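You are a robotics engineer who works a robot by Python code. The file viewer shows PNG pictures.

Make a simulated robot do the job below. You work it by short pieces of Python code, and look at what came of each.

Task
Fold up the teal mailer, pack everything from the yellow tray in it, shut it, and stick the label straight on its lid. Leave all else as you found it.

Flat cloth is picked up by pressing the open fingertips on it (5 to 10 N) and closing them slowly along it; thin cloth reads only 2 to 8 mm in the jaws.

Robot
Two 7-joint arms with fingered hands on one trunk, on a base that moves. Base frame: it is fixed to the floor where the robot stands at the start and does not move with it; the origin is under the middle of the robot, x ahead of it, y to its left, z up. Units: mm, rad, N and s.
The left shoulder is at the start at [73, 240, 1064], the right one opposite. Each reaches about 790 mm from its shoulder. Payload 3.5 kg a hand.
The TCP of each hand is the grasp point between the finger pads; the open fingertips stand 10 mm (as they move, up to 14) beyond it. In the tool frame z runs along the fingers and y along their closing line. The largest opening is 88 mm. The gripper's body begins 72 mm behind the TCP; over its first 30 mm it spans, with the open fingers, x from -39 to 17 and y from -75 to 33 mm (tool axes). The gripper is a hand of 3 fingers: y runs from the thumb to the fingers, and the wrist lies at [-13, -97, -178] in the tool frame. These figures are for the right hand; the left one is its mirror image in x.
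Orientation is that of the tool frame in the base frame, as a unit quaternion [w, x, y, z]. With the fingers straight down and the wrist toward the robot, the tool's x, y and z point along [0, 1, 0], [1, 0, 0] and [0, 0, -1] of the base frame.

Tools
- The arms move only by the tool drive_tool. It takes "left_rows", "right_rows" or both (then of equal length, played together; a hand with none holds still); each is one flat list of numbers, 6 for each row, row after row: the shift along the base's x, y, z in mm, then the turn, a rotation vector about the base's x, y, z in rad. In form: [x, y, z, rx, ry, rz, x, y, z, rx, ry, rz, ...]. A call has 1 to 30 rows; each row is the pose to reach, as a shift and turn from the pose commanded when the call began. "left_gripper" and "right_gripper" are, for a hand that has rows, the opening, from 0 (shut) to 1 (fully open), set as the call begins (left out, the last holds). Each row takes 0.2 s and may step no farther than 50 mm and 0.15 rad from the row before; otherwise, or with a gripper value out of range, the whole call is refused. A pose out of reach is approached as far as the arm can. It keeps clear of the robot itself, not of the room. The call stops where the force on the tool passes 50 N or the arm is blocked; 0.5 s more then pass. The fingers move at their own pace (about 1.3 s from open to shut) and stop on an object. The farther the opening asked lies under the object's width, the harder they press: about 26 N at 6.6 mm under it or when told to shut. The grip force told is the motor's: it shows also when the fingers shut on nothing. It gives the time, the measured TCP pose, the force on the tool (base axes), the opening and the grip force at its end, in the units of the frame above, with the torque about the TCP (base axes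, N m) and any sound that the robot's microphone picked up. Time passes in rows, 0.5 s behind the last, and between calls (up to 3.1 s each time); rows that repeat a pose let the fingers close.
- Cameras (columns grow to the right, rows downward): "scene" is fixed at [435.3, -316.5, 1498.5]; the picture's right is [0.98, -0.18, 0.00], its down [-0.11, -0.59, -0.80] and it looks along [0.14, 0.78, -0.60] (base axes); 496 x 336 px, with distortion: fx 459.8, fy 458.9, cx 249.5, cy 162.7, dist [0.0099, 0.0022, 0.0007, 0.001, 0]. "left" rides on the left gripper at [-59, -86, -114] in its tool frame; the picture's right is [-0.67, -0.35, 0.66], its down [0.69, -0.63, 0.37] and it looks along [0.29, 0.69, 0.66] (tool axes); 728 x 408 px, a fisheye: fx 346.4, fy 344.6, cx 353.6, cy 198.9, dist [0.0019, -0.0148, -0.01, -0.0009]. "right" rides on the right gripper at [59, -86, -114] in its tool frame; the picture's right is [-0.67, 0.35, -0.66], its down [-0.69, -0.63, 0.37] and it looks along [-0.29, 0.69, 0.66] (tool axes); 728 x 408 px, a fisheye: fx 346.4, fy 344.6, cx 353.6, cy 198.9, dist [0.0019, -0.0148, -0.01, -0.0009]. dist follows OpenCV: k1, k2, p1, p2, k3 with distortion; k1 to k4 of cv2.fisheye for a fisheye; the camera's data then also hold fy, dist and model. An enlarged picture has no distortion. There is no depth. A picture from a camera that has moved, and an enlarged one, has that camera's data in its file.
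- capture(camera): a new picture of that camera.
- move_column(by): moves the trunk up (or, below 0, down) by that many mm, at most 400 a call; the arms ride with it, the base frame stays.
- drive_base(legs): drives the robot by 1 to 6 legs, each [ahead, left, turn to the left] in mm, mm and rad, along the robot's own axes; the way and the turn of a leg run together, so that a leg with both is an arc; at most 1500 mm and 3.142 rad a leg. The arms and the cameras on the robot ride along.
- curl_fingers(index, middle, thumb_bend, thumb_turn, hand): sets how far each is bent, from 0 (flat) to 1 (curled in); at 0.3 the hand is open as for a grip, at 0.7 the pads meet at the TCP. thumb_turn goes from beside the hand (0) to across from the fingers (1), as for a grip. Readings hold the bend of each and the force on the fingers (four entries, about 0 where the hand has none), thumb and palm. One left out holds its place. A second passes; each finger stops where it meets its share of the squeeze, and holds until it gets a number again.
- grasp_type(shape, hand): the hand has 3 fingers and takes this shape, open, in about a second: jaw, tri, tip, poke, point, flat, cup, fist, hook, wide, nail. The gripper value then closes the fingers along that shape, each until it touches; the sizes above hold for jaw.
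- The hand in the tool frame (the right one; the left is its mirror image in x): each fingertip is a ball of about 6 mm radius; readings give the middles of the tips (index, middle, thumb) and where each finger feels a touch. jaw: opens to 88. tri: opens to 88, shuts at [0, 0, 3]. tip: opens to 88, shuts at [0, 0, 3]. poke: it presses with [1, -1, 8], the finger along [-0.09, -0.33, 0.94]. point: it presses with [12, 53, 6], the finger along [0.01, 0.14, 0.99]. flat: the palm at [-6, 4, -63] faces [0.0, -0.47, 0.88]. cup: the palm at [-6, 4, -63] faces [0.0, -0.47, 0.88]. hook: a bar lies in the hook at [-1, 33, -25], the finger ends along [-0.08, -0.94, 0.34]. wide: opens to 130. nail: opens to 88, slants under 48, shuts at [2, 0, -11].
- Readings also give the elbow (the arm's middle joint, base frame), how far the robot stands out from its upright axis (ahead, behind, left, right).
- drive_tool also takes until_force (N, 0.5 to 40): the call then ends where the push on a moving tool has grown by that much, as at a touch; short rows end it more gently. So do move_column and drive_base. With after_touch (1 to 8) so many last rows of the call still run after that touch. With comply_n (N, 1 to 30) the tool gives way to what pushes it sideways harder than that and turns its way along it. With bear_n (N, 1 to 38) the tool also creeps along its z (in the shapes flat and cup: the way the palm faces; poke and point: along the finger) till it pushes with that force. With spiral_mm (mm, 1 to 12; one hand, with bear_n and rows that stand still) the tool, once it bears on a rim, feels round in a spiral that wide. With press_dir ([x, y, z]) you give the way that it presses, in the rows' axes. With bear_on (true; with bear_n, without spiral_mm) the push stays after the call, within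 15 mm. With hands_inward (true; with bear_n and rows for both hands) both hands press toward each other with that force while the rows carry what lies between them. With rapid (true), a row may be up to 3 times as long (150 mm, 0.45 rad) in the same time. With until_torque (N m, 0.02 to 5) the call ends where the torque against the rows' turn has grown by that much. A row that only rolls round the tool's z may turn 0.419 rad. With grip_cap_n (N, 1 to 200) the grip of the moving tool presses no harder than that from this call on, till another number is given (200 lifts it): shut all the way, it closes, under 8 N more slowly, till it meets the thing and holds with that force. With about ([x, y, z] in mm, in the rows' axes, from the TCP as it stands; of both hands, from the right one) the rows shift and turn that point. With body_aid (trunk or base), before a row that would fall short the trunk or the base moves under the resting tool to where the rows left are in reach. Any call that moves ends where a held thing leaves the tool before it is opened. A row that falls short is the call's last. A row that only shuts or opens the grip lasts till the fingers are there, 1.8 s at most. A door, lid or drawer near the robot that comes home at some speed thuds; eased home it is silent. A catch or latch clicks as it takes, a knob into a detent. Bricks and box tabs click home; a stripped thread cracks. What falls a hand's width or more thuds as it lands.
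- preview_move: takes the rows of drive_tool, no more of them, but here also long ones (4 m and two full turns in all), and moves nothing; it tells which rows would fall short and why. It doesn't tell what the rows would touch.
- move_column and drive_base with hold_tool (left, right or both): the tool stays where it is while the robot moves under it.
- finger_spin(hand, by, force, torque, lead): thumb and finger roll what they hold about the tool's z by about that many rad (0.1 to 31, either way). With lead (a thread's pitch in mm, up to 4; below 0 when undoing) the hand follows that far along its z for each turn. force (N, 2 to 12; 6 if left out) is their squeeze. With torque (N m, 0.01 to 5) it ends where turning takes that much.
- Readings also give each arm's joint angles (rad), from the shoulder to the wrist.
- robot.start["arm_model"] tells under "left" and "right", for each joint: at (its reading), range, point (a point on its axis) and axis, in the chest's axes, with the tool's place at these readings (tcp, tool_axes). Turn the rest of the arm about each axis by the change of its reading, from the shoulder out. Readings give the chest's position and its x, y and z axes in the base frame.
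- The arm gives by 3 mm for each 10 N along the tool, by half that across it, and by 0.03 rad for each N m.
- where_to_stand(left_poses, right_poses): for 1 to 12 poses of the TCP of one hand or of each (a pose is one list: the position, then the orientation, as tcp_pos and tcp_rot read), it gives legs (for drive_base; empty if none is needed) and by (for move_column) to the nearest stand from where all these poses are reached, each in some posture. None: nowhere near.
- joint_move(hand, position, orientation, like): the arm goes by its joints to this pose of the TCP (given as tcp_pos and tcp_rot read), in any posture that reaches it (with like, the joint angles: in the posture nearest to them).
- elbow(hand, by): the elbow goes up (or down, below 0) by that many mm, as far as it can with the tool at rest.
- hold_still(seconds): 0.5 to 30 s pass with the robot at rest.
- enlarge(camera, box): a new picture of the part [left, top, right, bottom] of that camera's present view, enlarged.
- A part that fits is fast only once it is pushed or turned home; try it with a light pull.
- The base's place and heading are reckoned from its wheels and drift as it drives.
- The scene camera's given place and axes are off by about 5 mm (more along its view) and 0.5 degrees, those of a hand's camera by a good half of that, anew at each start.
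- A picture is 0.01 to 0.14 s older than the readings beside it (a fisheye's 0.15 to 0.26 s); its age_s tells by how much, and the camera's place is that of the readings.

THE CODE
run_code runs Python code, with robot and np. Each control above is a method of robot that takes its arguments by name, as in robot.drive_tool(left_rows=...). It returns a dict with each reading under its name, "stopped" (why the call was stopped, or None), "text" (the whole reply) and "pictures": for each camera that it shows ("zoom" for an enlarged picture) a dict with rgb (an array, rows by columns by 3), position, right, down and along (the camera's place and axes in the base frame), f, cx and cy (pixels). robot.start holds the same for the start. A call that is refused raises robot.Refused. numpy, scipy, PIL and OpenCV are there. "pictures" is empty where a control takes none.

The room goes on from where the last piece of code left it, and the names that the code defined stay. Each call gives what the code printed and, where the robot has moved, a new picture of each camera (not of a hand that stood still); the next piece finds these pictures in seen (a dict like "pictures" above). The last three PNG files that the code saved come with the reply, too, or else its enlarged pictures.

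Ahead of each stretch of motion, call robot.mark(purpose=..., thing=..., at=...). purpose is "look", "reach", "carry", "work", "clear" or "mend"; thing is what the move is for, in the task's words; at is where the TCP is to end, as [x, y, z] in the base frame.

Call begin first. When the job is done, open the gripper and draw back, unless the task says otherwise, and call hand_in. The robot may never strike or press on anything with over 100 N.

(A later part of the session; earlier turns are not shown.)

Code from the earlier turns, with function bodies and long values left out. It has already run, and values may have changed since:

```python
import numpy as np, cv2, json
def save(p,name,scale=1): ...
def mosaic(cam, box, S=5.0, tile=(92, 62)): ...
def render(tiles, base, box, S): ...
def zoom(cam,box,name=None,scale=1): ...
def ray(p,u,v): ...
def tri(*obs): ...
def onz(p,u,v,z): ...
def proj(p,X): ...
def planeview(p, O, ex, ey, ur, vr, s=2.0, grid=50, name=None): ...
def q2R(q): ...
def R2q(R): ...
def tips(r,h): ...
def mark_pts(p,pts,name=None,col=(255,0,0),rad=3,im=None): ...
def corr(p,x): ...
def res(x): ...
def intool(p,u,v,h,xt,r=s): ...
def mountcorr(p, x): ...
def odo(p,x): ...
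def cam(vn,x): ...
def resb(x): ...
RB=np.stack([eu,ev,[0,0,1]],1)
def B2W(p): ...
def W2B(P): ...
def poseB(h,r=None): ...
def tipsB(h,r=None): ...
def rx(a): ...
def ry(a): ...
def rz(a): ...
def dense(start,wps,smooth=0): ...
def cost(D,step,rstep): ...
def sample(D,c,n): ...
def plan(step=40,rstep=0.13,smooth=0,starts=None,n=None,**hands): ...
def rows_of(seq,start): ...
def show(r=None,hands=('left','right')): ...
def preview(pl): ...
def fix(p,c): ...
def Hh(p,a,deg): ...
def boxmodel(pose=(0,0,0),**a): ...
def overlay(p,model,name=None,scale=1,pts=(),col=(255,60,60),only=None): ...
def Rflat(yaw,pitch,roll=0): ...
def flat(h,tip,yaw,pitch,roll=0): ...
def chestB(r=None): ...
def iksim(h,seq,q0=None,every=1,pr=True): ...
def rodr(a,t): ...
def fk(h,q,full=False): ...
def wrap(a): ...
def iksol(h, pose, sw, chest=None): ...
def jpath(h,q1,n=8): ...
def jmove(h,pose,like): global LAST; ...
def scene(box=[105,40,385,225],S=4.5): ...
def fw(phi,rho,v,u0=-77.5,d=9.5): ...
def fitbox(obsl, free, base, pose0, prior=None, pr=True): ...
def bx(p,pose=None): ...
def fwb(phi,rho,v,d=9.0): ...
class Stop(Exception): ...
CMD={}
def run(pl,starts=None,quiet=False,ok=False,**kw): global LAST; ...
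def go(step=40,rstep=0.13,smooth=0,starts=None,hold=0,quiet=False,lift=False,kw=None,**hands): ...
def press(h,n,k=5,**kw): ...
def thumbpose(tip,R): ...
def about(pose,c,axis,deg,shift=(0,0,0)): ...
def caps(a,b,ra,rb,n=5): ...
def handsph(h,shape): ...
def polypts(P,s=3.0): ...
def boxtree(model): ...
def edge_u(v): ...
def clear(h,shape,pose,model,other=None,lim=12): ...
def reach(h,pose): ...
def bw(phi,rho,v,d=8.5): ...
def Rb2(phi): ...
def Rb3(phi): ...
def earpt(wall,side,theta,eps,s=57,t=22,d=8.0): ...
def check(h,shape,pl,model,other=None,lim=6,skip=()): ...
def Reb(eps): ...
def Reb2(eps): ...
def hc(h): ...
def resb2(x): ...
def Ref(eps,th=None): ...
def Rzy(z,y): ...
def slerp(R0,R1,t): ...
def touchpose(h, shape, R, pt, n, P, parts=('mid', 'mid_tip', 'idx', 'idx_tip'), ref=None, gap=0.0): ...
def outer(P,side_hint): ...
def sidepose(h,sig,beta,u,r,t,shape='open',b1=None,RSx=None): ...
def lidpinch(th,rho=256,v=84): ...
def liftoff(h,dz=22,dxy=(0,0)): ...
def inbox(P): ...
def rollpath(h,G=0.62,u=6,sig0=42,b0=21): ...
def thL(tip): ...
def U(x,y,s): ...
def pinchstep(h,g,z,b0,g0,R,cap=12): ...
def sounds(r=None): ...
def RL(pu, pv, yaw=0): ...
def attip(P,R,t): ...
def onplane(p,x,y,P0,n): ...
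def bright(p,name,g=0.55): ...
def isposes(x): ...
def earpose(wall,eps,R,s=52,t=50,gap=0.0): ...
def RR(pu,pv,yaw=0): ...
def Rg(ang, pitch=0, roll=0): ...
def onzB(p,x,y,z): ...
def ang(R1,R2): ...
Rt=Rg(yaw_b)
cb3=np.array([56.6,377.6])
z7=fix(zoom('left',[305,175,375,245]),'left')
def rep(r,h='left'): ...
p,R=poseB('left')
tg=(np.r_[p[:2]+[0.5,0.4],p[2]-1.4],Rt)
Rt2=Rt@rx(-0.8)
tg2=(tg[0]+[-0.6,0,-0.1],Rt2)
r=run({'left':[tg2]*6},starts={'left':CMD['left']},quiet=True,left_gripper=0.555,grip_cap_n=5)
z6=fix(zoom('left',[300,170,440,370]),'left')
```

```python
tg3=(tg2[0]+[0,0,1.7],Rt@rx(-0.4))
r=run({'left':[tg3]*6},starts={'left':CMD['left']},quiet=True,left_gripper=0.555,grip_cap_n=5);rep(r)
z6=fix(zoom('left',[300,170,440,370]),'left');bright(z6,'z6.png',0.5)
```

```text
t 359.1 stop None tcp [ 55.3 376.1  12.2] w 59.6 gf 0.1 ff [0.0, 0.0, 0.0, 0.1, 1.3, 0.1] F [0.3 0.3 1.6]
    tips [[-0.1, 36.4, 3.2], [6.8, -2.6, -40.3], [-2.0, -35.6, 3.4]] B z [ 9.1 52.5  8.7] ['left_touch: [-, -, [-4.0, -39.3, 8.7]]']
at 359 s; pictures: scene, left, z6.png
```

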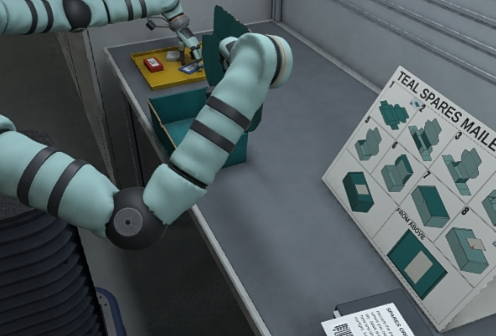

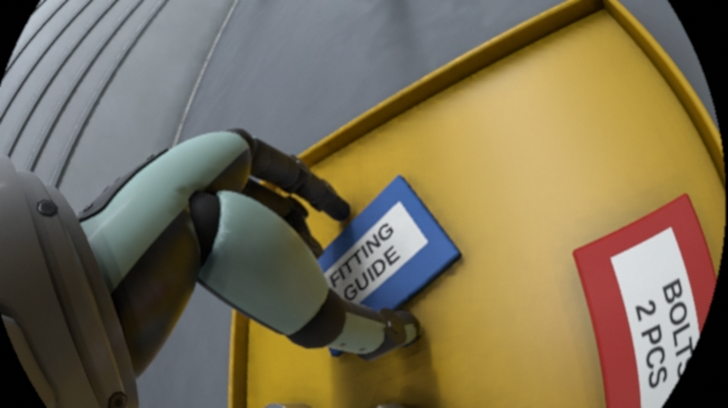

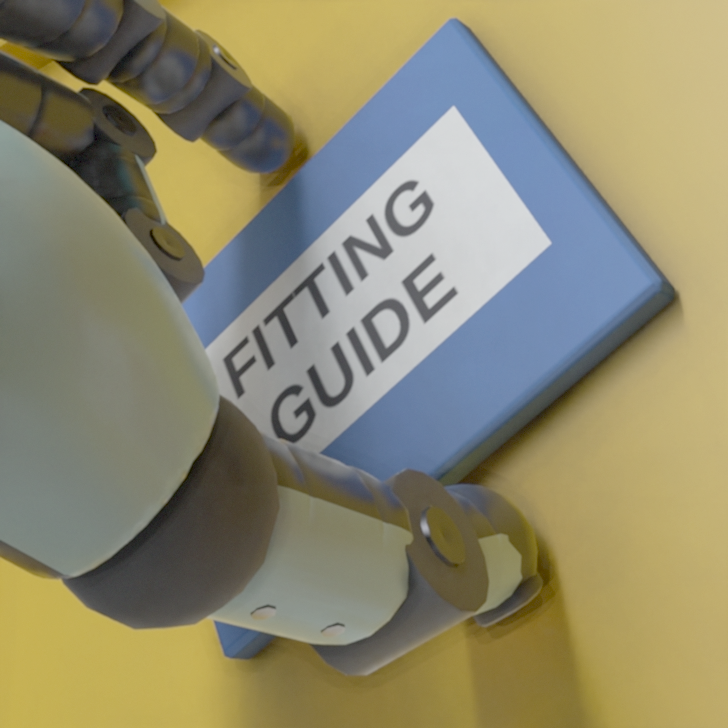

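```python
r=robot.hold_still(seconds=0.5);LAST=r;rep(r);print(r['left_bend'])
```

```text
t 361.7 stop None tcp [ 55.  376.6  12.2] w 63.0 gf 0.1 ff [0.0, 0.1, 0.0, 0.1, 0.5, 0.0] F [-0.   0.   0.3]
    tips [[-0.4, 37.2, 3.0], [6.8, -2.6, -40.3], [0.1, -38.2, 3.1]] B z [ 9.3 52.5  9. ] ['left_touch: [-, -, [-3.2, -42.3, 8.6]]']
[0.41, 0.93, 0.4, 1.0]
at 362 s; pictures: scene, left
```

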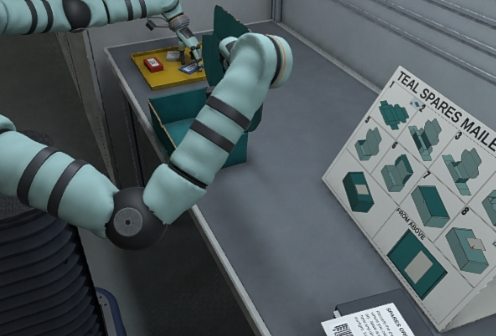

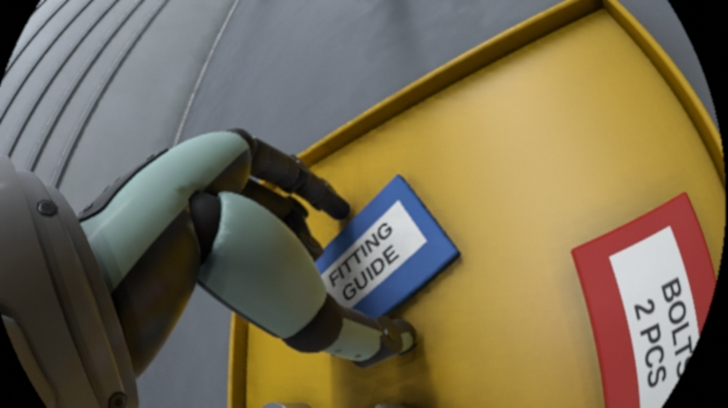

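```python
tg4=(tg3[0]+[0.6,0.3,-0.2],Rt@rx(-0.2))
r=run({'left':[tg4]*7},starts={'left':CMD['left']},quiet=True,left_gripper=0.0,grip_cap_n=5);rep(r)
z6=fix(zoom('left',[300,170,440,370]),'left');bright(z6,'z6.png',0.5)
```

```text
t 365.2 stop None tcp [ 56.  377.7  13.1] w 46.3 gf 4.8 ff [4.0, 0.0, 0.0, 0.1, 4.0, 0.0] F [ 0.1 -0.   1.2]
    tips [[-0.1, 30.0, 3.7], [7.6, -2.8, -43.0], [0.3, -28.2, 1.9]] B z [ 9.5 56.1 11.1] ['left_touch: [[0.4, 25.6, 6.2], -, [-0.3, -26.1, 4.9]]']
at 365 s; pictures: scene, left, z6.png
```

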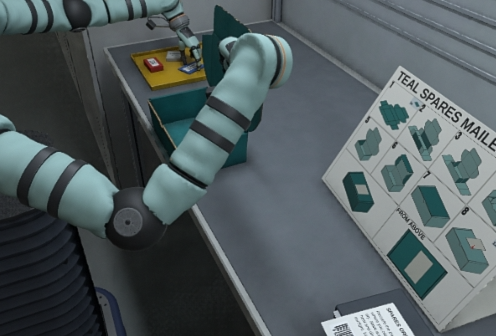

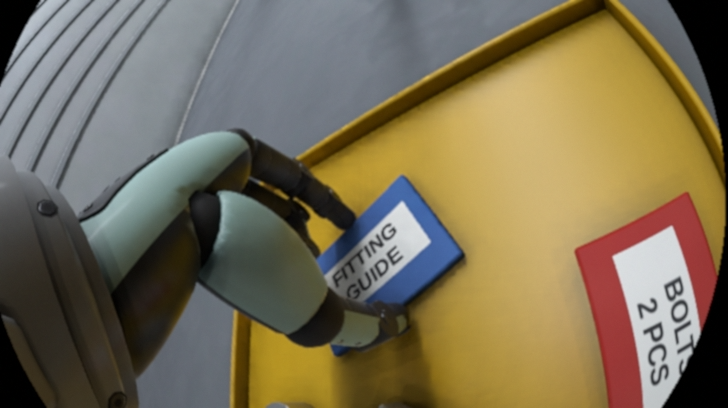

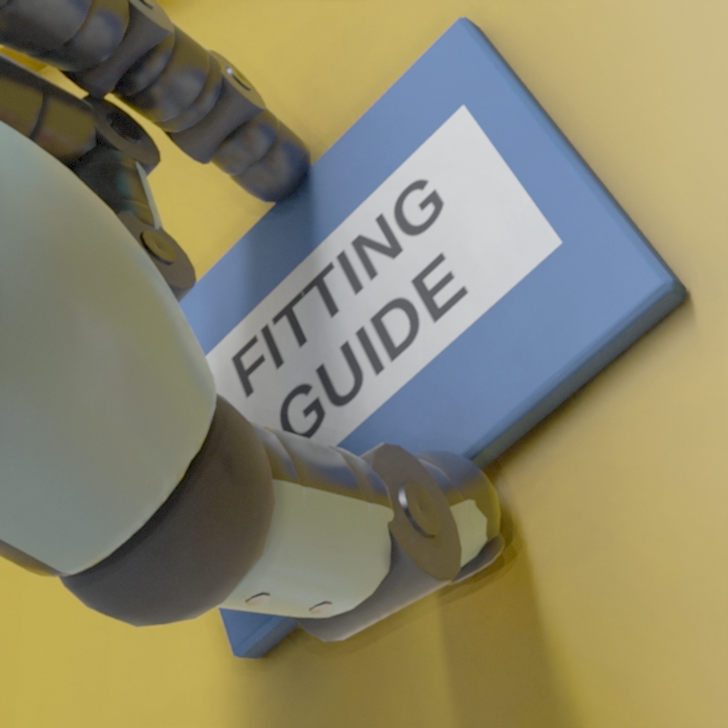

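```python
robot.mark(purpose='carry',thing='fitting guide',at=B2W(tg4[0]+[0,0,18]).tolist())
pl=[(tg4[0]+[0,0,dz],tg4[1]) for dz in (1.5,4,8,13,18)]
r=run({'left':pl},starts={'left':CMD['left']},quiet=True,ok=True);rep(r)
z6=fix(zoom('left',[300,170,480,390]),'left');bright(z6,'z6.png',0.5)
```

```text
t 366.9 stopped stopped in row 5 (left hand): the held thing left the tool; the commanded pose is now the measured one []
left tcp [ 56.6 378.8  23.6] y [ 0.44 -0.9   0.  ] z [ 0.01 -0.   -1.  ] F [-0.3  0.2 -0.7] w 17.0 ff [0.0, 0.1, 0.1, 0.0, 0.1, 0.1]
   tips [[63.3, 365.4, 19.8], [61.2, 384.5, 63.4], [49.8, 394.4, 20.5]] q [1.103, 0.857, -0.497, 0.656, 2.136, -1.662, -0.806] elbow [-260.  412.  213.]
  >> ["left joints allow a turn about the tool's z of: [0.0, -3.142]", 'stopped in row 5 (left hand): the held thing left the tool; the commanded pose is now the measured one']
t 366.9 stop stopped in row 5 (left hand): the held thing left the tool; the commanded pose is now the measured one tcp [ 56.6 378.8  23.6] w 17.0 gf 0.0 ff [0.0, 0.1, 0.1, 0.0, 0.1, 0.1] F [-0.3  0.2 -0.7]
    tips [[0.1, 15.0, 3.9], [6.8, -3.0, -39.8], [0.6, -17.0, 3.0]] B z [19.8 63.4 20.5] []
at 367 s; pictures: scene, left, z6.png
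```

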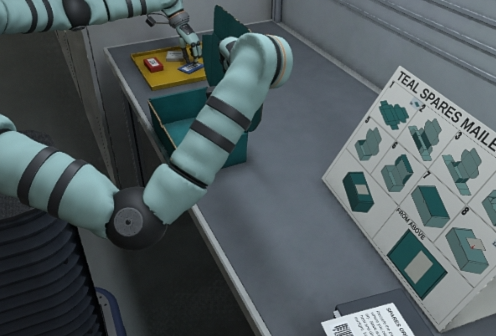

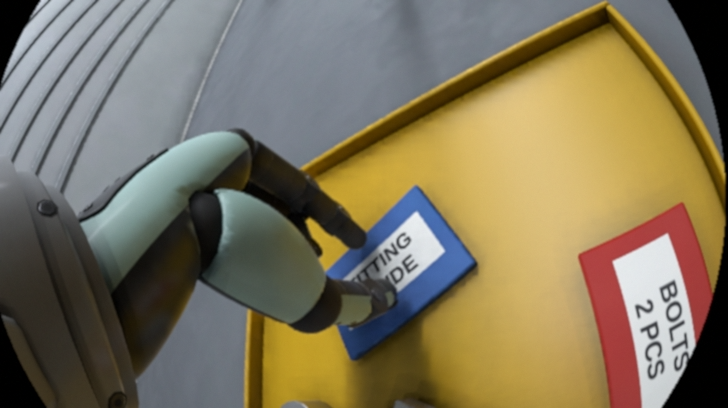

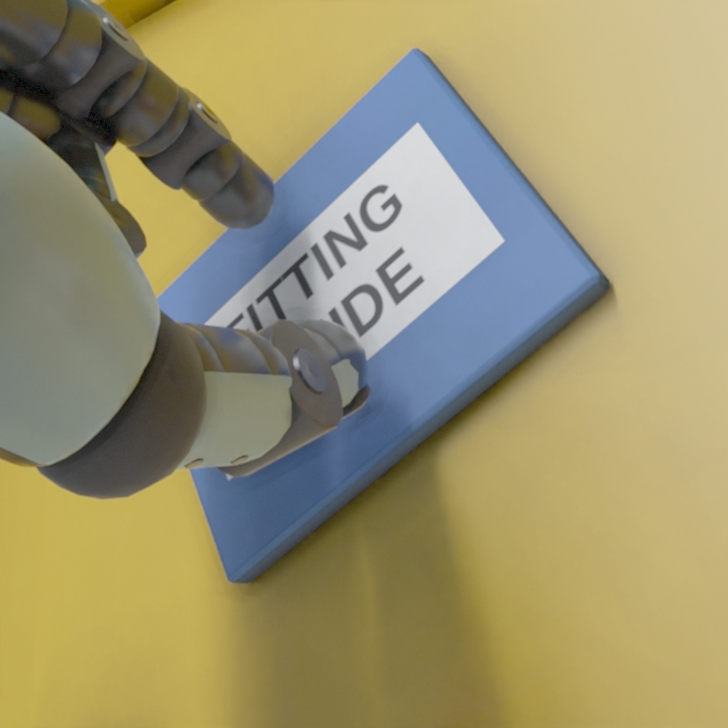

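```python
c1,c2,c3=[onzB(z6,*q,6.5) for q in [(416,48),(605,280),(231,579)]]
cb3=((c1+c3)/2)[:2];d=c3-c2;yaw_b=np.degrees(np.arctan2(d[1],d[0]))-90
print(c1,c2,c3,cb3,yaw_b,np.linalg.norm(c1-c2),np.linalg.norm(d))
Rt=Rg(yaw_b)@rx(-0.8)
robot.mark(purpose='mend',thing='fitting guide in the yellow tray',at=B2W(np.r_[cb3,10]).tolist())
pl=[(np.r_[cb3,z],Rt) for z in (23.5,23.3,23,22.5,22,20.5,18.5,16)]
r=run({'left':pl},quiet=True,left_gripper=0.68,grip_cap_n=20);rep(r)
z6=fix(zoom('left',[300,170,480,390]),'left');bright(z6,'z6.png',0.5)
```

```text
[ 34.9289 341.2629   6.5   ] [ 11.3019 387.854    6.5   ] [ 78.1139 419.802    6.5   ] [ 56.5214 380.5325] -64.44392812957969 52.23944869540643 74.05761270794521
t 369.1 stop None tcp [ 56.  379.7  15.5] w 61.1 gf 0.2 ff [0.0, 0.0, 0.0, 0.0, 0.0, 0.1] F [-0.5  0.5  0. ]
    tips [[-0.2, 34.8, 4.0], [6.8, -3.0, -39.8], [0.1, -37.2, 2.8]] B z [11.9 55.3 12.3] []
at 369 s; pictures: scene, left, z6.png
```

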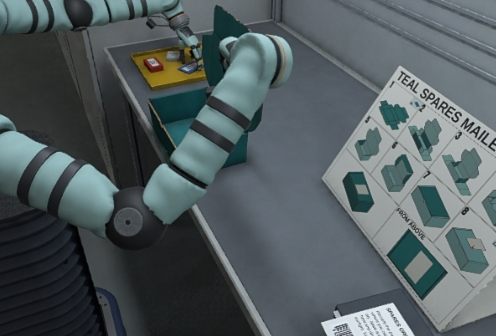

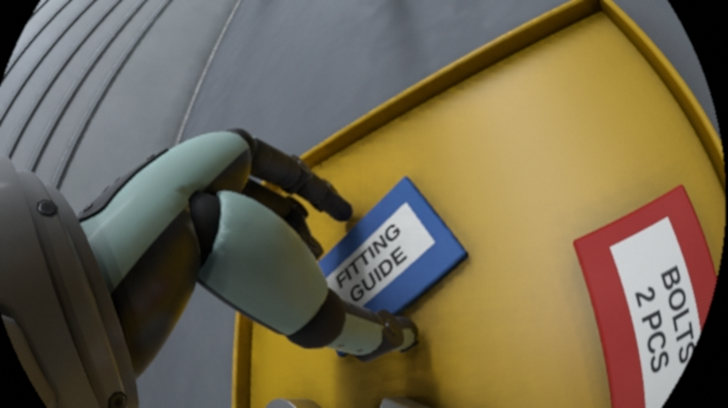

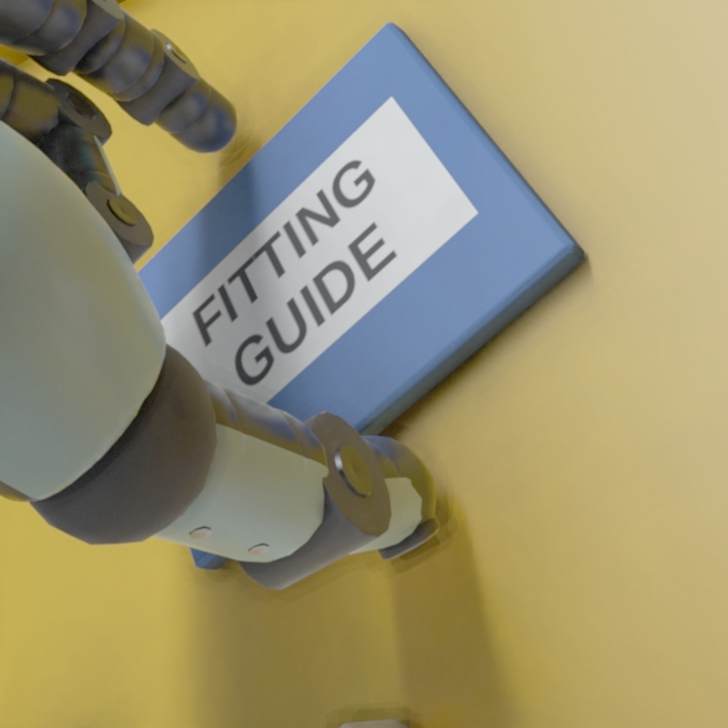

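```python
pl=[(np.r_[cb3,z],Rt) for z in (13.5,11.5,10,8.6,8.6,8.6)]
r=run({'left':pl},starts={'left':CMD['left']},quiet=True);rep(r)
```

```text
t 372.8 stop None tcp [ 56.2 379.3  13.8] w 62.5 gf 7.2 ff [1.7, 0.0, 0.0, 0.0, 7.3, 0.0] F [-0.6  0.   9.7]
    tips [[0.0, 35.1, 4.6], [6.8, -3.0, -39.8], [0.1, -37.2, 2.8]] B z [ 9.4 53.6 10.8] ['left_touch: [[-1.8, 40.5, 9.3], -, [-3.7, -42.1, 9.1]]']
at 373 s; pictures: scene
```

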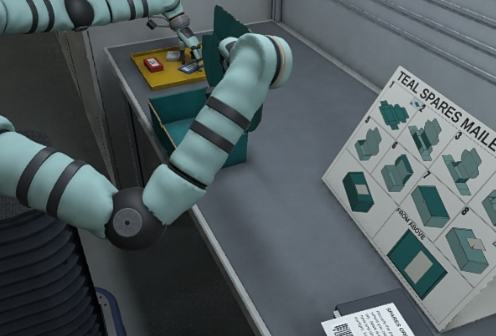

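```python
robot.mark(purpose='work',thing='fitting guide in the yellow tray',at=B2W(np.r_[cb3,12]).tolist())
Rt=Rg(yaw_b)@rx(-0.5)
tg=(np.r_[cb3,10.4],Rt)
r=run({'left':[tg]*7},starts={'left':CMD['left']},quiet=True,left_gripper=0.0,grip_cap_n=7.5);rep(r)
z6=fix(zoom('left',[300,170,480,390]),'left');bright(z6,'z6.png',0.5)
```

```text
t 374.5 stop None tcp [ 55.8 379.5  13.9] w 45.6 gf 4.2 ff [5.0, 0.0, 0.1, 0.0, 8.7, 0.0] F [0.7 1.1 7.8]
    tips [[0.1, 27.2, 3.4], [6.7, -3.4, -46.6], [-0.1, -31.9, 1.4]] B z [10.7 60.5 12.3] ['left_touch: [[-0.9, 26.7, 6.9], -, [-1.3, -30.5, 6.9]]']
at 375 s; pictures: scene, left, z6.png
```

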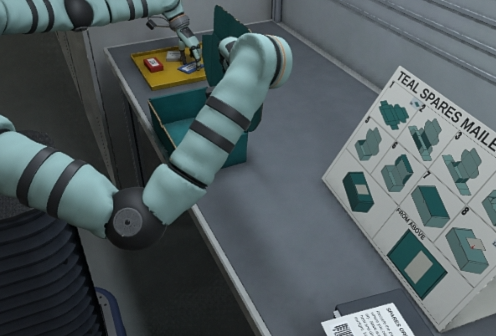

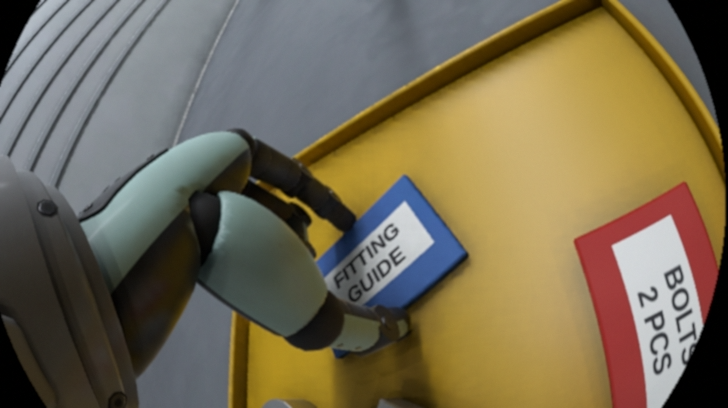

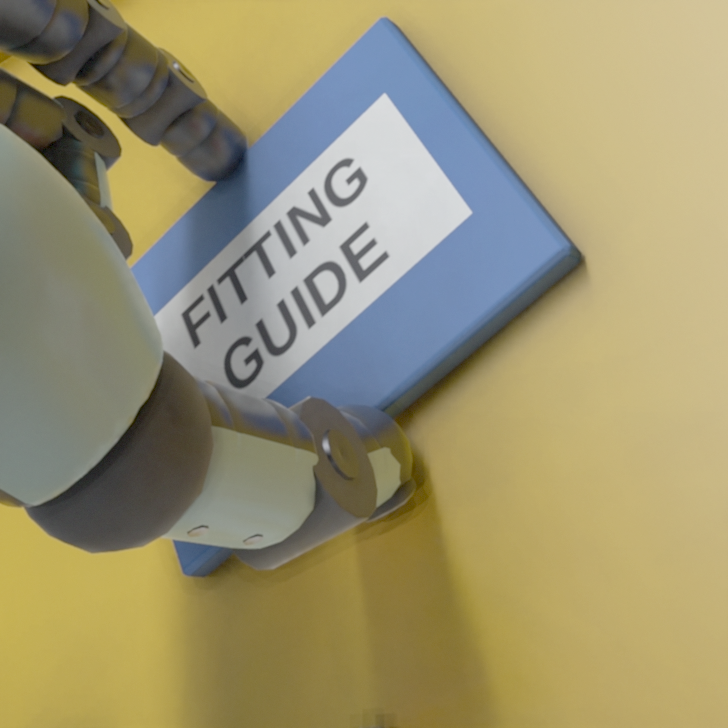

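```python
c1,c2,c3=[onzB(z6,*q,6.5) for q in [(386,17),(578,249),(187,572)]]
cb4=((c1+c3)/2)[:2];d=c3-c2;yaw_l=np.degrees(np.arctan2(d[1],d[0]))
print(cb4,yaw_l)
Rl=Rg(yaw_l)
p,R=poseB('left')
way=[(np.r_[cb4,25.],Rg(yaw_b+6)),(np.r_[cb4,27.],Rg(yaw_l-25)),(np.r_[cb4,23.],Rl)]
pl=[(np.r_[p[:2],14.5],R)]*2+[(np.r_[p[:2],19],R)]+plan(step=10,rstep=0.14,starts={'left':(np.r_[p[:2],19],R)},left=way)['left']
print(len(pl),[reach('left',x) for x in pl])
print(preview({'left':pl}))
```

```text
[ 54.3402 381.9659] 25.617245015863105
15 [599, 599, 598, 583, 571, 558, 546, 535, 525, 516, 509, 503, 500, 498, 498]
15 rows: every row is in reach
left fingertips at the last pose, as now bent (base frame): [[522.0, 1043.0, 878.0], [493.0, 1029.0, 928.0], [475.0, 1006.0, 879.0]]
None
at 377 s; pictures: scene
```

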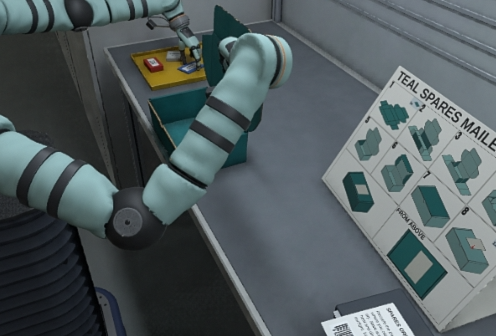

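```python
cb4=np.array([56.3,380.6])
way=[(np.r_[cb4,25.],Rg(yaw_b+6)),(np.r_[cb4,27.],Rg(yaw_l-25)),(np.r_[cb4,23.],Rl)]
pl=[(np.r_[p[:2],13.5],R)]*2+[(np.r_[p[:2],19],R)]+plan(step=10,rstep=0.14,starts={'left':(np.r_[p[:2],19],R)},left=way)['left']
robot.mark(purpose='mend',thing='fitting guide in the yellow tray',at=B2W(np.r_[cb4,23]).tolist())
r=run({'left':pl},starts={'left':CMD['left']},quiet=True,left_gripper=1.0,grip_cap_n=20);rep(r)
z6=fix(zoom('left',[270,140,500,390]),'left');bright(z6,'z6.png',0.5)
```

```text
t 380.2 stop None tcp [ 55.8 377.9  24.4] w 76.8 gf 0.0 ff [0.0, 0.0, 0.1, 0.1, 0.0, 0.0] F [-0.3 -0.1  0.5]
    tips [[-0.2, 48.7, 2.1], [6.6, -3.3, -40.2], [-0.2, -49.8, 0.8]] B z [22.4 64.6 23.5] []
at 380 s; pictures: scene, left, z6.png
```

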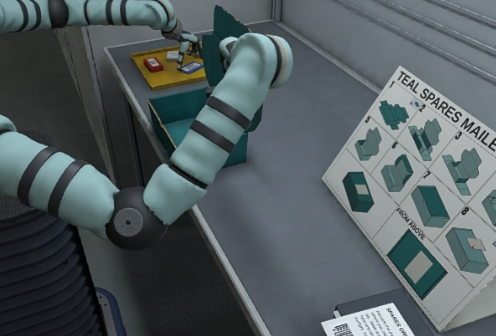

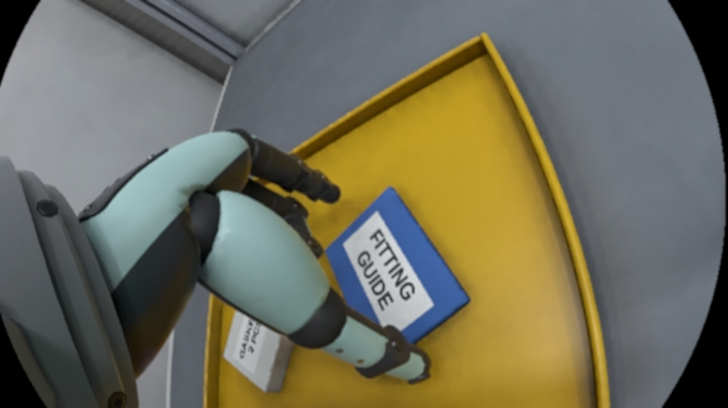

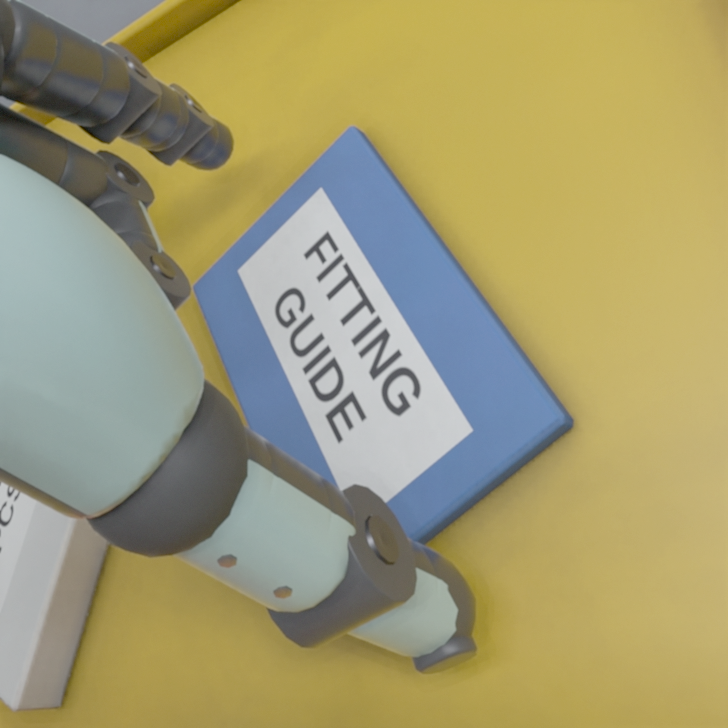

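```python
c1,c2,c3=[onzB(z6,*q,6.5) for q in [(353,126),(571,420),(193,287)]]
cb5=((c2+c3)/2)[:2];d=c1-c2;print(c1,c2,c3,cb5,np.degrees(np.arctan2(d[1],d[0])),np.linalg.norm(d),np.linalg.norm(c1-c3))
p,R=poseB('left');print(R.round(3))
yaw_l=25.8
Rl=Rg(yaw_l)@rx(-0.6)
cg=(cb5+cb4)/2 if np.linalg.norm(cb5-cb4)<5 else None
print(cg)
robot.mark(purpose='reach',thing='fitting guide in the yellow tray',at=B2W(np.r_[cg,9]).tolist())
pl=[(np.r_[cg,z],Rl) for z in (20,16,13,10.5,8.5,7.5,7.5,7.5)]
r=run({'left':pl},quiet=True);rep(r)
```

```text
[ 98.3387 370.5138   6.5   ] [ 32.6464 336.764    6.5   ] [ 75.3252 416.6535   6.5   ] [ 53.9858 376.7088] 27.19204158158194 73.85478995975814 51.56064390598711
[[-0.435  0.9    0.001]
 [ 0.9    0.435  0.002]
 [ 0.001  0.002 -1.   ]]
[ 55.1429 378.6544]
t 382.4 stop None tcp [ 55.  379.9   8.9] w 75.2 gf 0.0 ff [1.2, 0.0, 0.0, 0.0, 4.5, 0.0] F [-0.1  1.3  5.6]
    tips [[0.1, 50.3, 0.9], [6.6, -3.3, -40.2], [-0.5, -51.3, 0.8]] B z [ 8.2 49.1  7.9] ['left_touch: [[-0.5, 50.5, 5.5], -, [-0.1, -52.9, 6.7]]']
at 382 s; pictures: scene, left
```

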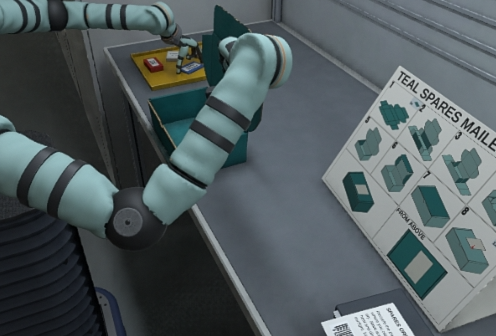

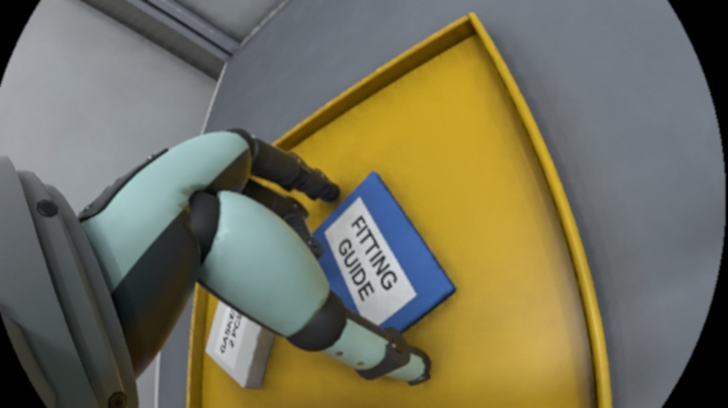

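```python
robot.mark(purpose='work',thing='fitting guide in the yellow tray',at=B2W(np.r_[cg,10]).tolist())
Rl=Rg(yaw_l)@rx(-0.4)
pl=[(np.r_[cg,z],Rl) for z in (8.8,9.6,9.8,9.8,9.8,9.8,9.8)]
r=run({'left':pl},starts={'left':CMD['left']},quiet=True,left_gripper=0.0,grip_cap_n=6);rep(r)
z6=fix(zoom('left',[270,140,500,390]),'left');bright(z6,'z6.png',0.5)
```

```text
t 384.3 stop None tcp [ 54.6 378.8  11.3] w 67.6 gf 6.3 ff [7.1, 0.0, 0.0, 0.0, 8.7, 0.0] F [-0.6 -0.5  7. ]
    tips [[0.1, 40.6, 3.3], [7.4, -3.4, -47.9], [0.0, -42.5, 2.2]] B z [ 8.3 59.2  8.8] ['left_touch: [[-0.2, 38.8, 5.3], -, [-1.8, -41.5, 5.5]]']
at 384 s; pictures: scene, left, z6.png
```

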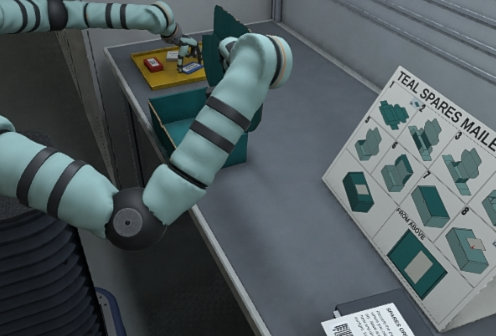

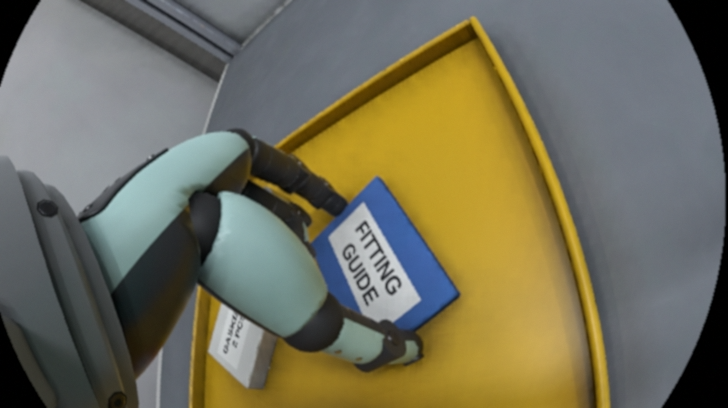

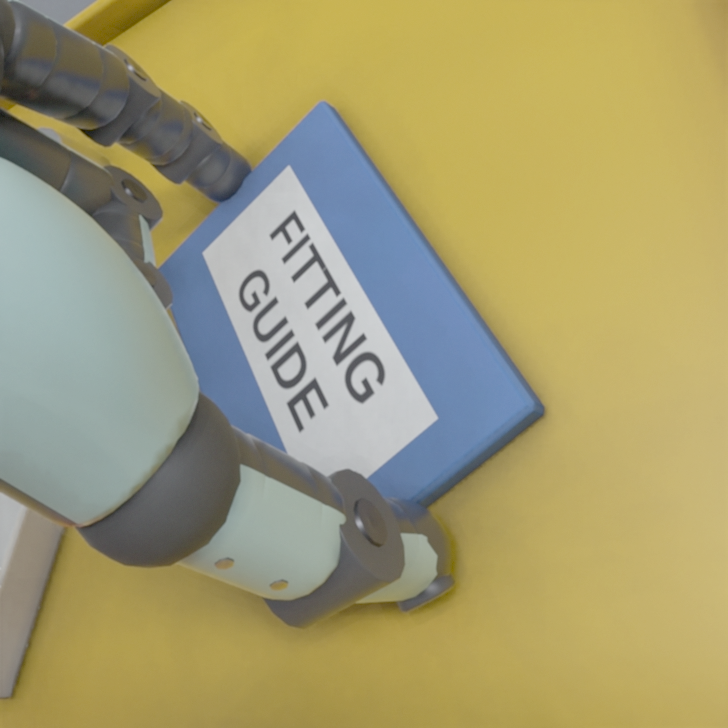

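```python
robot.mark(purpose='carry',thing='fitting guide',at=B2W(np.r_[cg,34]).tolist())
pl=[(np.r_[cg,z],Rl) for z in (12,15,20,27,34)]
r=run({'left':pl},starts={'left':CMD['left']},quiet=True,ok=True);rep(r)
```

```text
t 386.1 stopped stopped in row 5 (left hand): the held thing left the tool; the commanded pose is now the measured one []
left tcp [ 55.5 381.5  26.1] y [0.9  0.43 0.01] z [ 0.01  0.01 -1.  ] F [0.7 0.3 0. ] w 39.5 ff [0.0, 0.0, 0.0, 0.0, 0.0, 0.0]
   tips [[77.4, 390.5, 23.5], [49.3, 385.6, 66.3], [31.1, 369.7, 23.1]] q [0.939, 1.051, -0.733, 1.456, 1.138, -1.449, 1.447] elbow [-310.  460.  208.]
  >> ["left joints allow a turn about the tool's z of: [1.571, -1.571]", 'stopped in row 5 (left hand): the held thing left the tool; the commanded pose is now the measured one']
t 386.1 stop stopped in row 5 (left hand): the held thing left the tool; the commanded pose is now the measured one tcp [ 55.5 381.5  26.1] w 39.5 gf 0.1 ff [0.0, 0.0, 0.0, 0.0, 0.0, 0.0] F [0.7 0.3 0. ]
    tips [[-1.3, 23.6, 2.8], [6.5, -3.6, -40.2], [-0.2, -27.2, 2.8]] B z [23.5 66.3 23.1] []
at 386 s; pictures: scene, left
```

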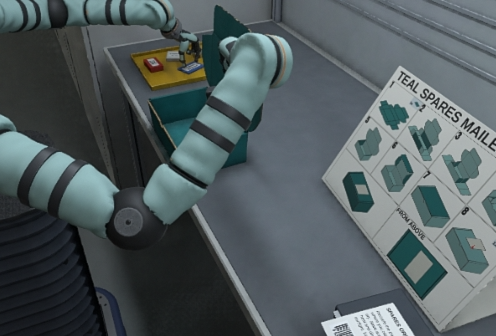

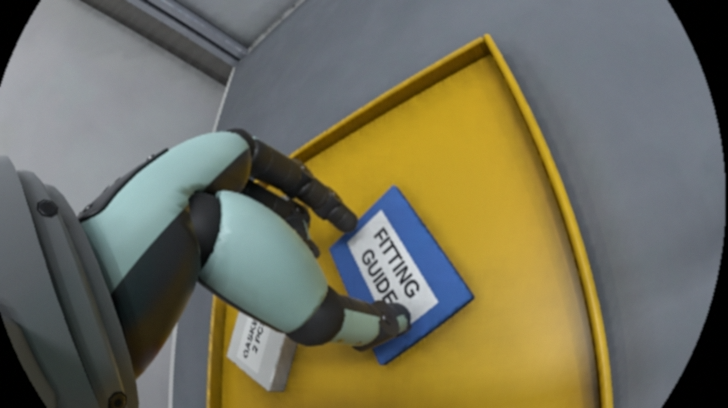

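```python
z6=fix(zoom('left',[270,140,500,390]),'left');bright(z6,'z6.png',0.5)
z8=fix(zoom('left',[445,270,495,320]),'left');bright(z8,'z8.png',0.45)
z9=fix(zoom('left',[360,335,410,385]),'left');bright(z9,'z9.png',0.45)
```

```text
at 389 s; pictures: z6.png, z8.png, z9.png
```

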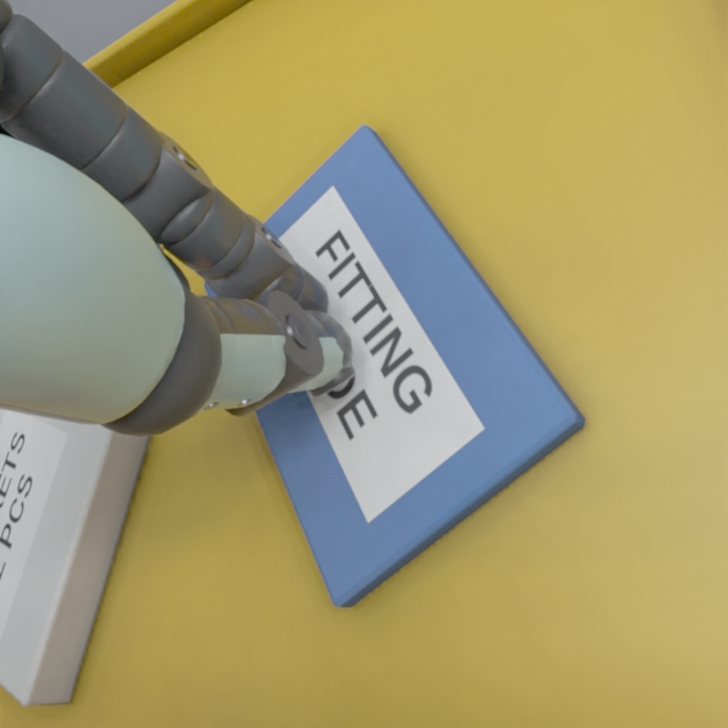

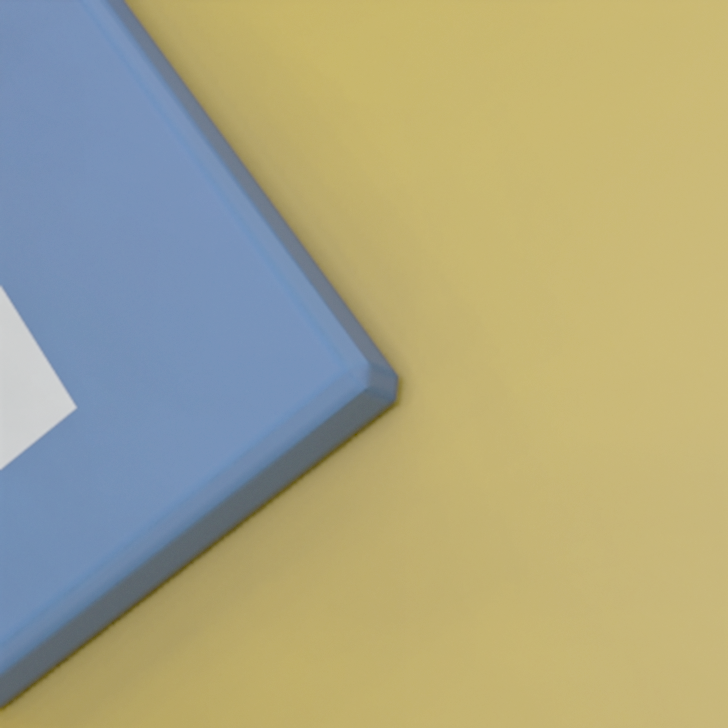

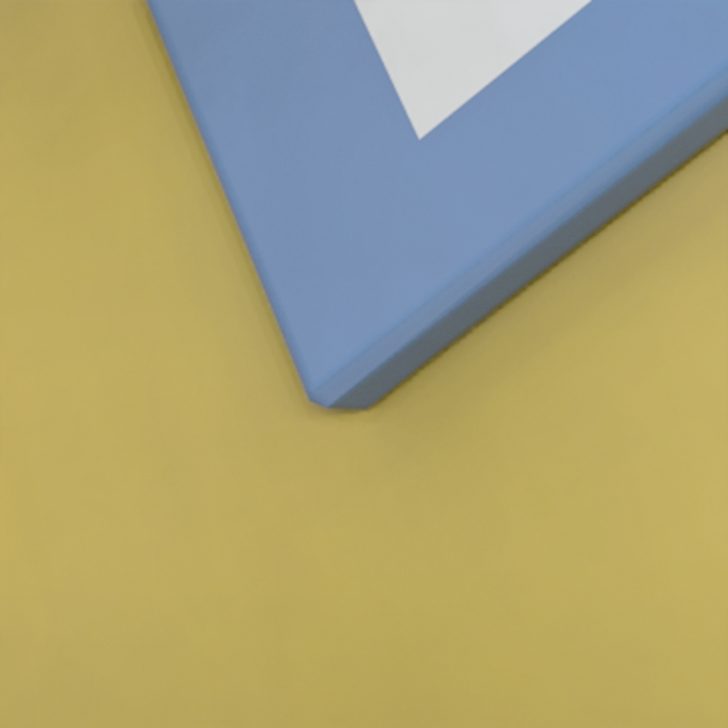

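```python
def vh(p,top,bot,z=6.5):
    T=onzB(p,*top,z);best=min(np.arange(0,8,0.05),key=lambda h:np.linalg.norm(proj(p,B2W(T-[0,0,h]))-np.array(bot)));return T.round(1),round(best,2)
print(vh(z9,(329,406),(368,407)),vh(z8,(367,392),(393,405)),vh(z8,(348,374),(367,392)))
c1,c2,c4=[onzB(z6,*q,6.5) for q in [(365,125),(581,417),(336,606)]]
cb5=((c1+c4)/2)[:2];d=c1-c2;print(c1,c2,c4,cb5,np.degrees(np.arctan2(d[1],d[0])),np.linalg.norm(d),np.linalg.norm(c2-c4))
print(poseB('left')[0],W2B(z6['position']))
```

```text
(array([  9.6, 384. ,   6.5]), np.float64(3.3)) (array([ 31.5, 338.9,   6.5]), np.float64(2.95)) (array([ 32.5, 339.6,   6.5]), np.float64(2.45))
[ 98.0401 370.9942   6.5   ] [ 32.3122 337.9716   6.5   ] [  9.6752 384.845    6.5   ] [ 53.8577 377.9196] 26.675560011897442 73.55718863578196 52.053241973963516
[ 55.5233 381.5356  26.1   ] [  1.6128 289.2445 133.6499]
at 389 s; pictures: none, as the robot has not moved
```

```python
cg=np.array([54.5,378.2]);yaw_l=26.3
Rl=Rg(yaw_l)@rx(-0.5)
robot.mark(purpose='mend',thing='fitting guide in the yellow tray',at=B2W(np.r_[cg,9]).tolist())
pl=[(np.r_[cg,z],Rl) for z in (26,25.5,25,24,22,19,15.5,12,9.5,9,9)]
r=run({'left':pl},quiet=True,left_gripper=0.9,grip_cap_n=20);rep(r)
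if max(r['left_finger forces'])<9 and r['left_fingertips'][0][1]-r['left_fingertips'][2][1]>86:
    r=run({'left':[(np.r_[cg,9.3],Rl)]*5},starts={'left':CMD['left']},quiet=True,left_gripper=0.0,grip_cap_n=11);rep(r)
z6=fix(zoom('left',[270,140,500,390]),'left');bright(z6,'z6.png',0.5)
```

```text
t 391.9 stop None tcp [ 53.2 376.   10.1] w 78.5 gf 0.0 ff [1.5, 0.1, 0.0, 0.0, 3.5, 0.0] F [ 0.8 -0.4  3.6]
    tips [[0.2, 46.1, 2.6], [6.5, -3.6, -40.2], [-1.0, -47.3, 1.9]] B z [ 7.7 50.3  8. ] ['left_touch: [[0.5, 46.2, 7.4], -, [-1.0, -47.8, 7.1]]']
t 393.2 stop None tcp [ 53.3 375.5  11.5] w 67.1 gf 11.3 ff [11.2, 0.0, 0.0, 0.1, 12.5, 0.0] F [-0.9 -0.4  5.8]
    tips [[0.3, 38.8, 3.0], [6.5, -2.4, -44.3], [-0.1, -41.1, 2.6]] B z [ 8.7 55.8  8.6] ['left_touch: [[0.0, 37.0, 4.2], -, [-0.9, -38.6, 3.3]]']
at 393 s; pictures: scene, left, z6.png
```

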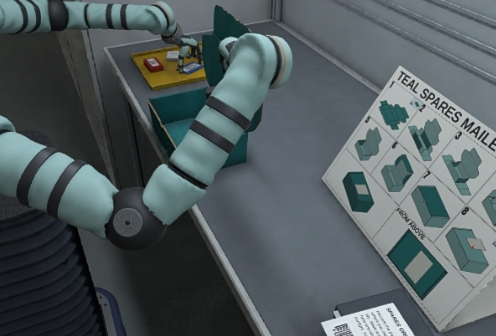

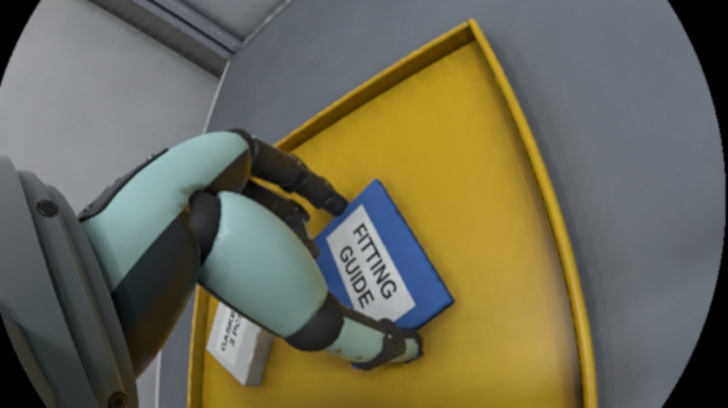

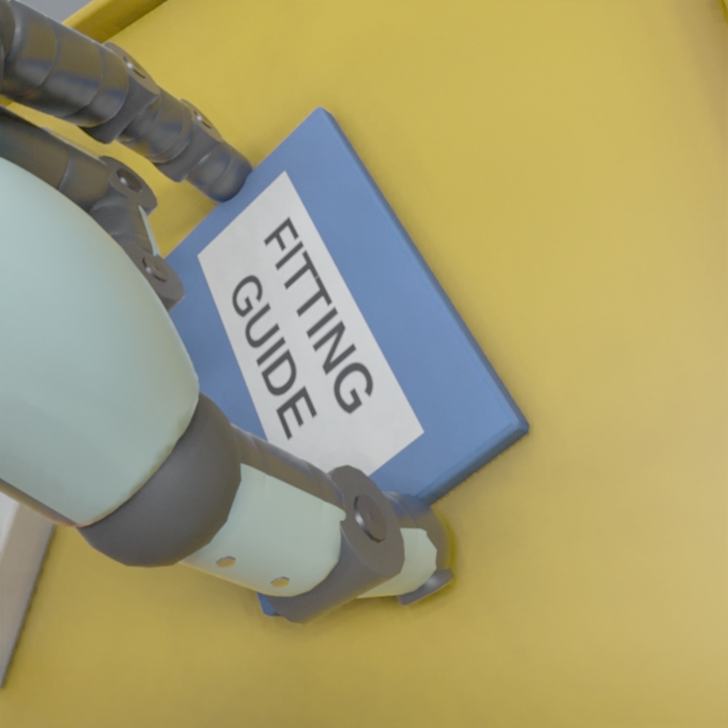

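```python
robot.mark(purpose='carry',thing='fitting guide',at=B2W(np.r_[cg,16]).tolist())
def gap(r,h='left'): return r[h+'_fingertips'][0][1]-r[h+'_fingertips'][2][1]
for z,cap in ((10.6,10),(11.8,9),(13.2,8),(15,8)):
    r=run({'left':[(np.r_[cg,z],Rl)]},starts={'left':CMD['left']},quiet=True,ok=True,grip_cap_n=cap);rep(r);print('   gap',gap(r))
    if r['stopped'] or gap(r)<78.3: break
```

```text
t 394.2 stop None tcp [ 53.1 375.7  13.2] w 65.9 gf 4.4 ff [9.0, 0.1, 0.0, 0.0, 9.9, 0.1] F [-1.8 -0.6  4.6]
    tips [[0.3, 38.8, 3.0], [6.8, -1.8, -49.5], [-0.1, -41.1, 2.6]] B z [10.4 62.7 10.3] ['left_touch: [[-0.4, 36.2, 4.6], -, [0.4, -37.8, 3.8]]']
   gap 79.9
t 394.9 stop None tcp [ 53.3 375.9  13.3] w 67.6 gf 7.2 ff [6.9, 0.0, 0.0, 0.0, 7.5, 0.0] F [-1.  -0.5  4.3]
    tips [[0.3, 38.8, 3.0], [6.6, -3.9, -46.5], [-0.1, -41.1, 2.6]] B z [10.5 59.8 10.4] ['left_touch: [[-0.2, 35.6, 5.2], -, [0.1, -38.9, 4.2]]']
   gap 79.9
t 395.6 stop None tcp [ 54.7 376.9  14.3] w 68.1 gf 4.7 ff [4.0, 0.0, 0.1, 0.0, 4.3, 0.0] F [-0.6  1.1  4.7]
    tips [[0.0, 38.8, 3.9], [6.6, -3.9, -46.5], [0.4, -39.2, 2.6]] B z [10.6 60.8 11.5] ['left_touch: [[-0.1, 36.4, 7.5], -, [-0.6, -37.0, 5.9]]']
   gap 78.0
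at 396 s; pictures: scene, left
```

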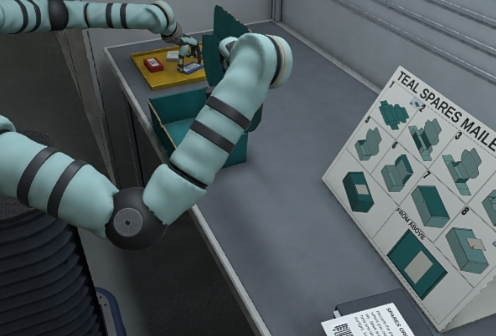

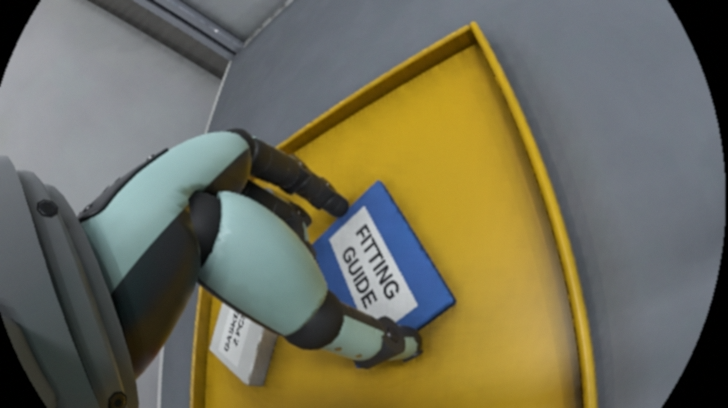

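```python
z6=fix(zoom('left',[270,140,500,390]),'left')
p,R=poseB('left')
cg=np.array([55.3,377.8]);yaw_b=-65.
Rt=Rg(yaw_b)
way=[(np.r_[cg,25.],Rg(yaw_l-6)),(np.r_[cg,27.],Rg(yaw_b+25)),(np.r_[cg,24.],Rt)]
pl=[(np.r_[p[:2],14.5],R),(np.r_[p[:2],19],R)]+plan(step=10,rstep=0.14,starts={'left':(np.r_[p[:2],19],R)},left=way)['left']
robot.mark(purpose='mend',thing='fitting guide in the yellow tray',at=B2W(np.r_[cg,24]).tolist())
r=run({'left':pl},starts={'left':CMD['left']},quiet=True,left_gripper=0.92,grip_cap_n=20);rep(r)
LAST=robot.grasp_type(shape='nail',hand='left');rep(LAST)
z6=fix(zoom('left',[300,170,480,390]),'left');bright(z6,'z6.png',0.5)
```

```text
t 401.0 stop None tcp [ 55.5 376.7  22.5] w 78.4 gf 0.1 ff [0.1, 0.1, 0.0, 0.0, 0.0, 0.1] F [1.  0.2 0.4]
    tips [[-1.1, 43.3, 3.5], [7.0, -2.8, -39.9], [-0.4, -47.1, 2.2]] B z [19.4 62.3 19.9] []
t 401.9 stop None tcp [ 55.5 377.2  22.7] w 83.9 gf 0.1 ff [0.1, 0.0, 0.0, 0.0, 0.1, 0.0] F [ 0.1  0.8 -0.5]
    tips [[-0.1, 48.1, 1.8], [7.0, -2.8, -39.9], [0.2, -49.2, 1.4]] B z [21.1 62.5 21.1] []
at 402 s; pictures: scene, left, z6.png
```

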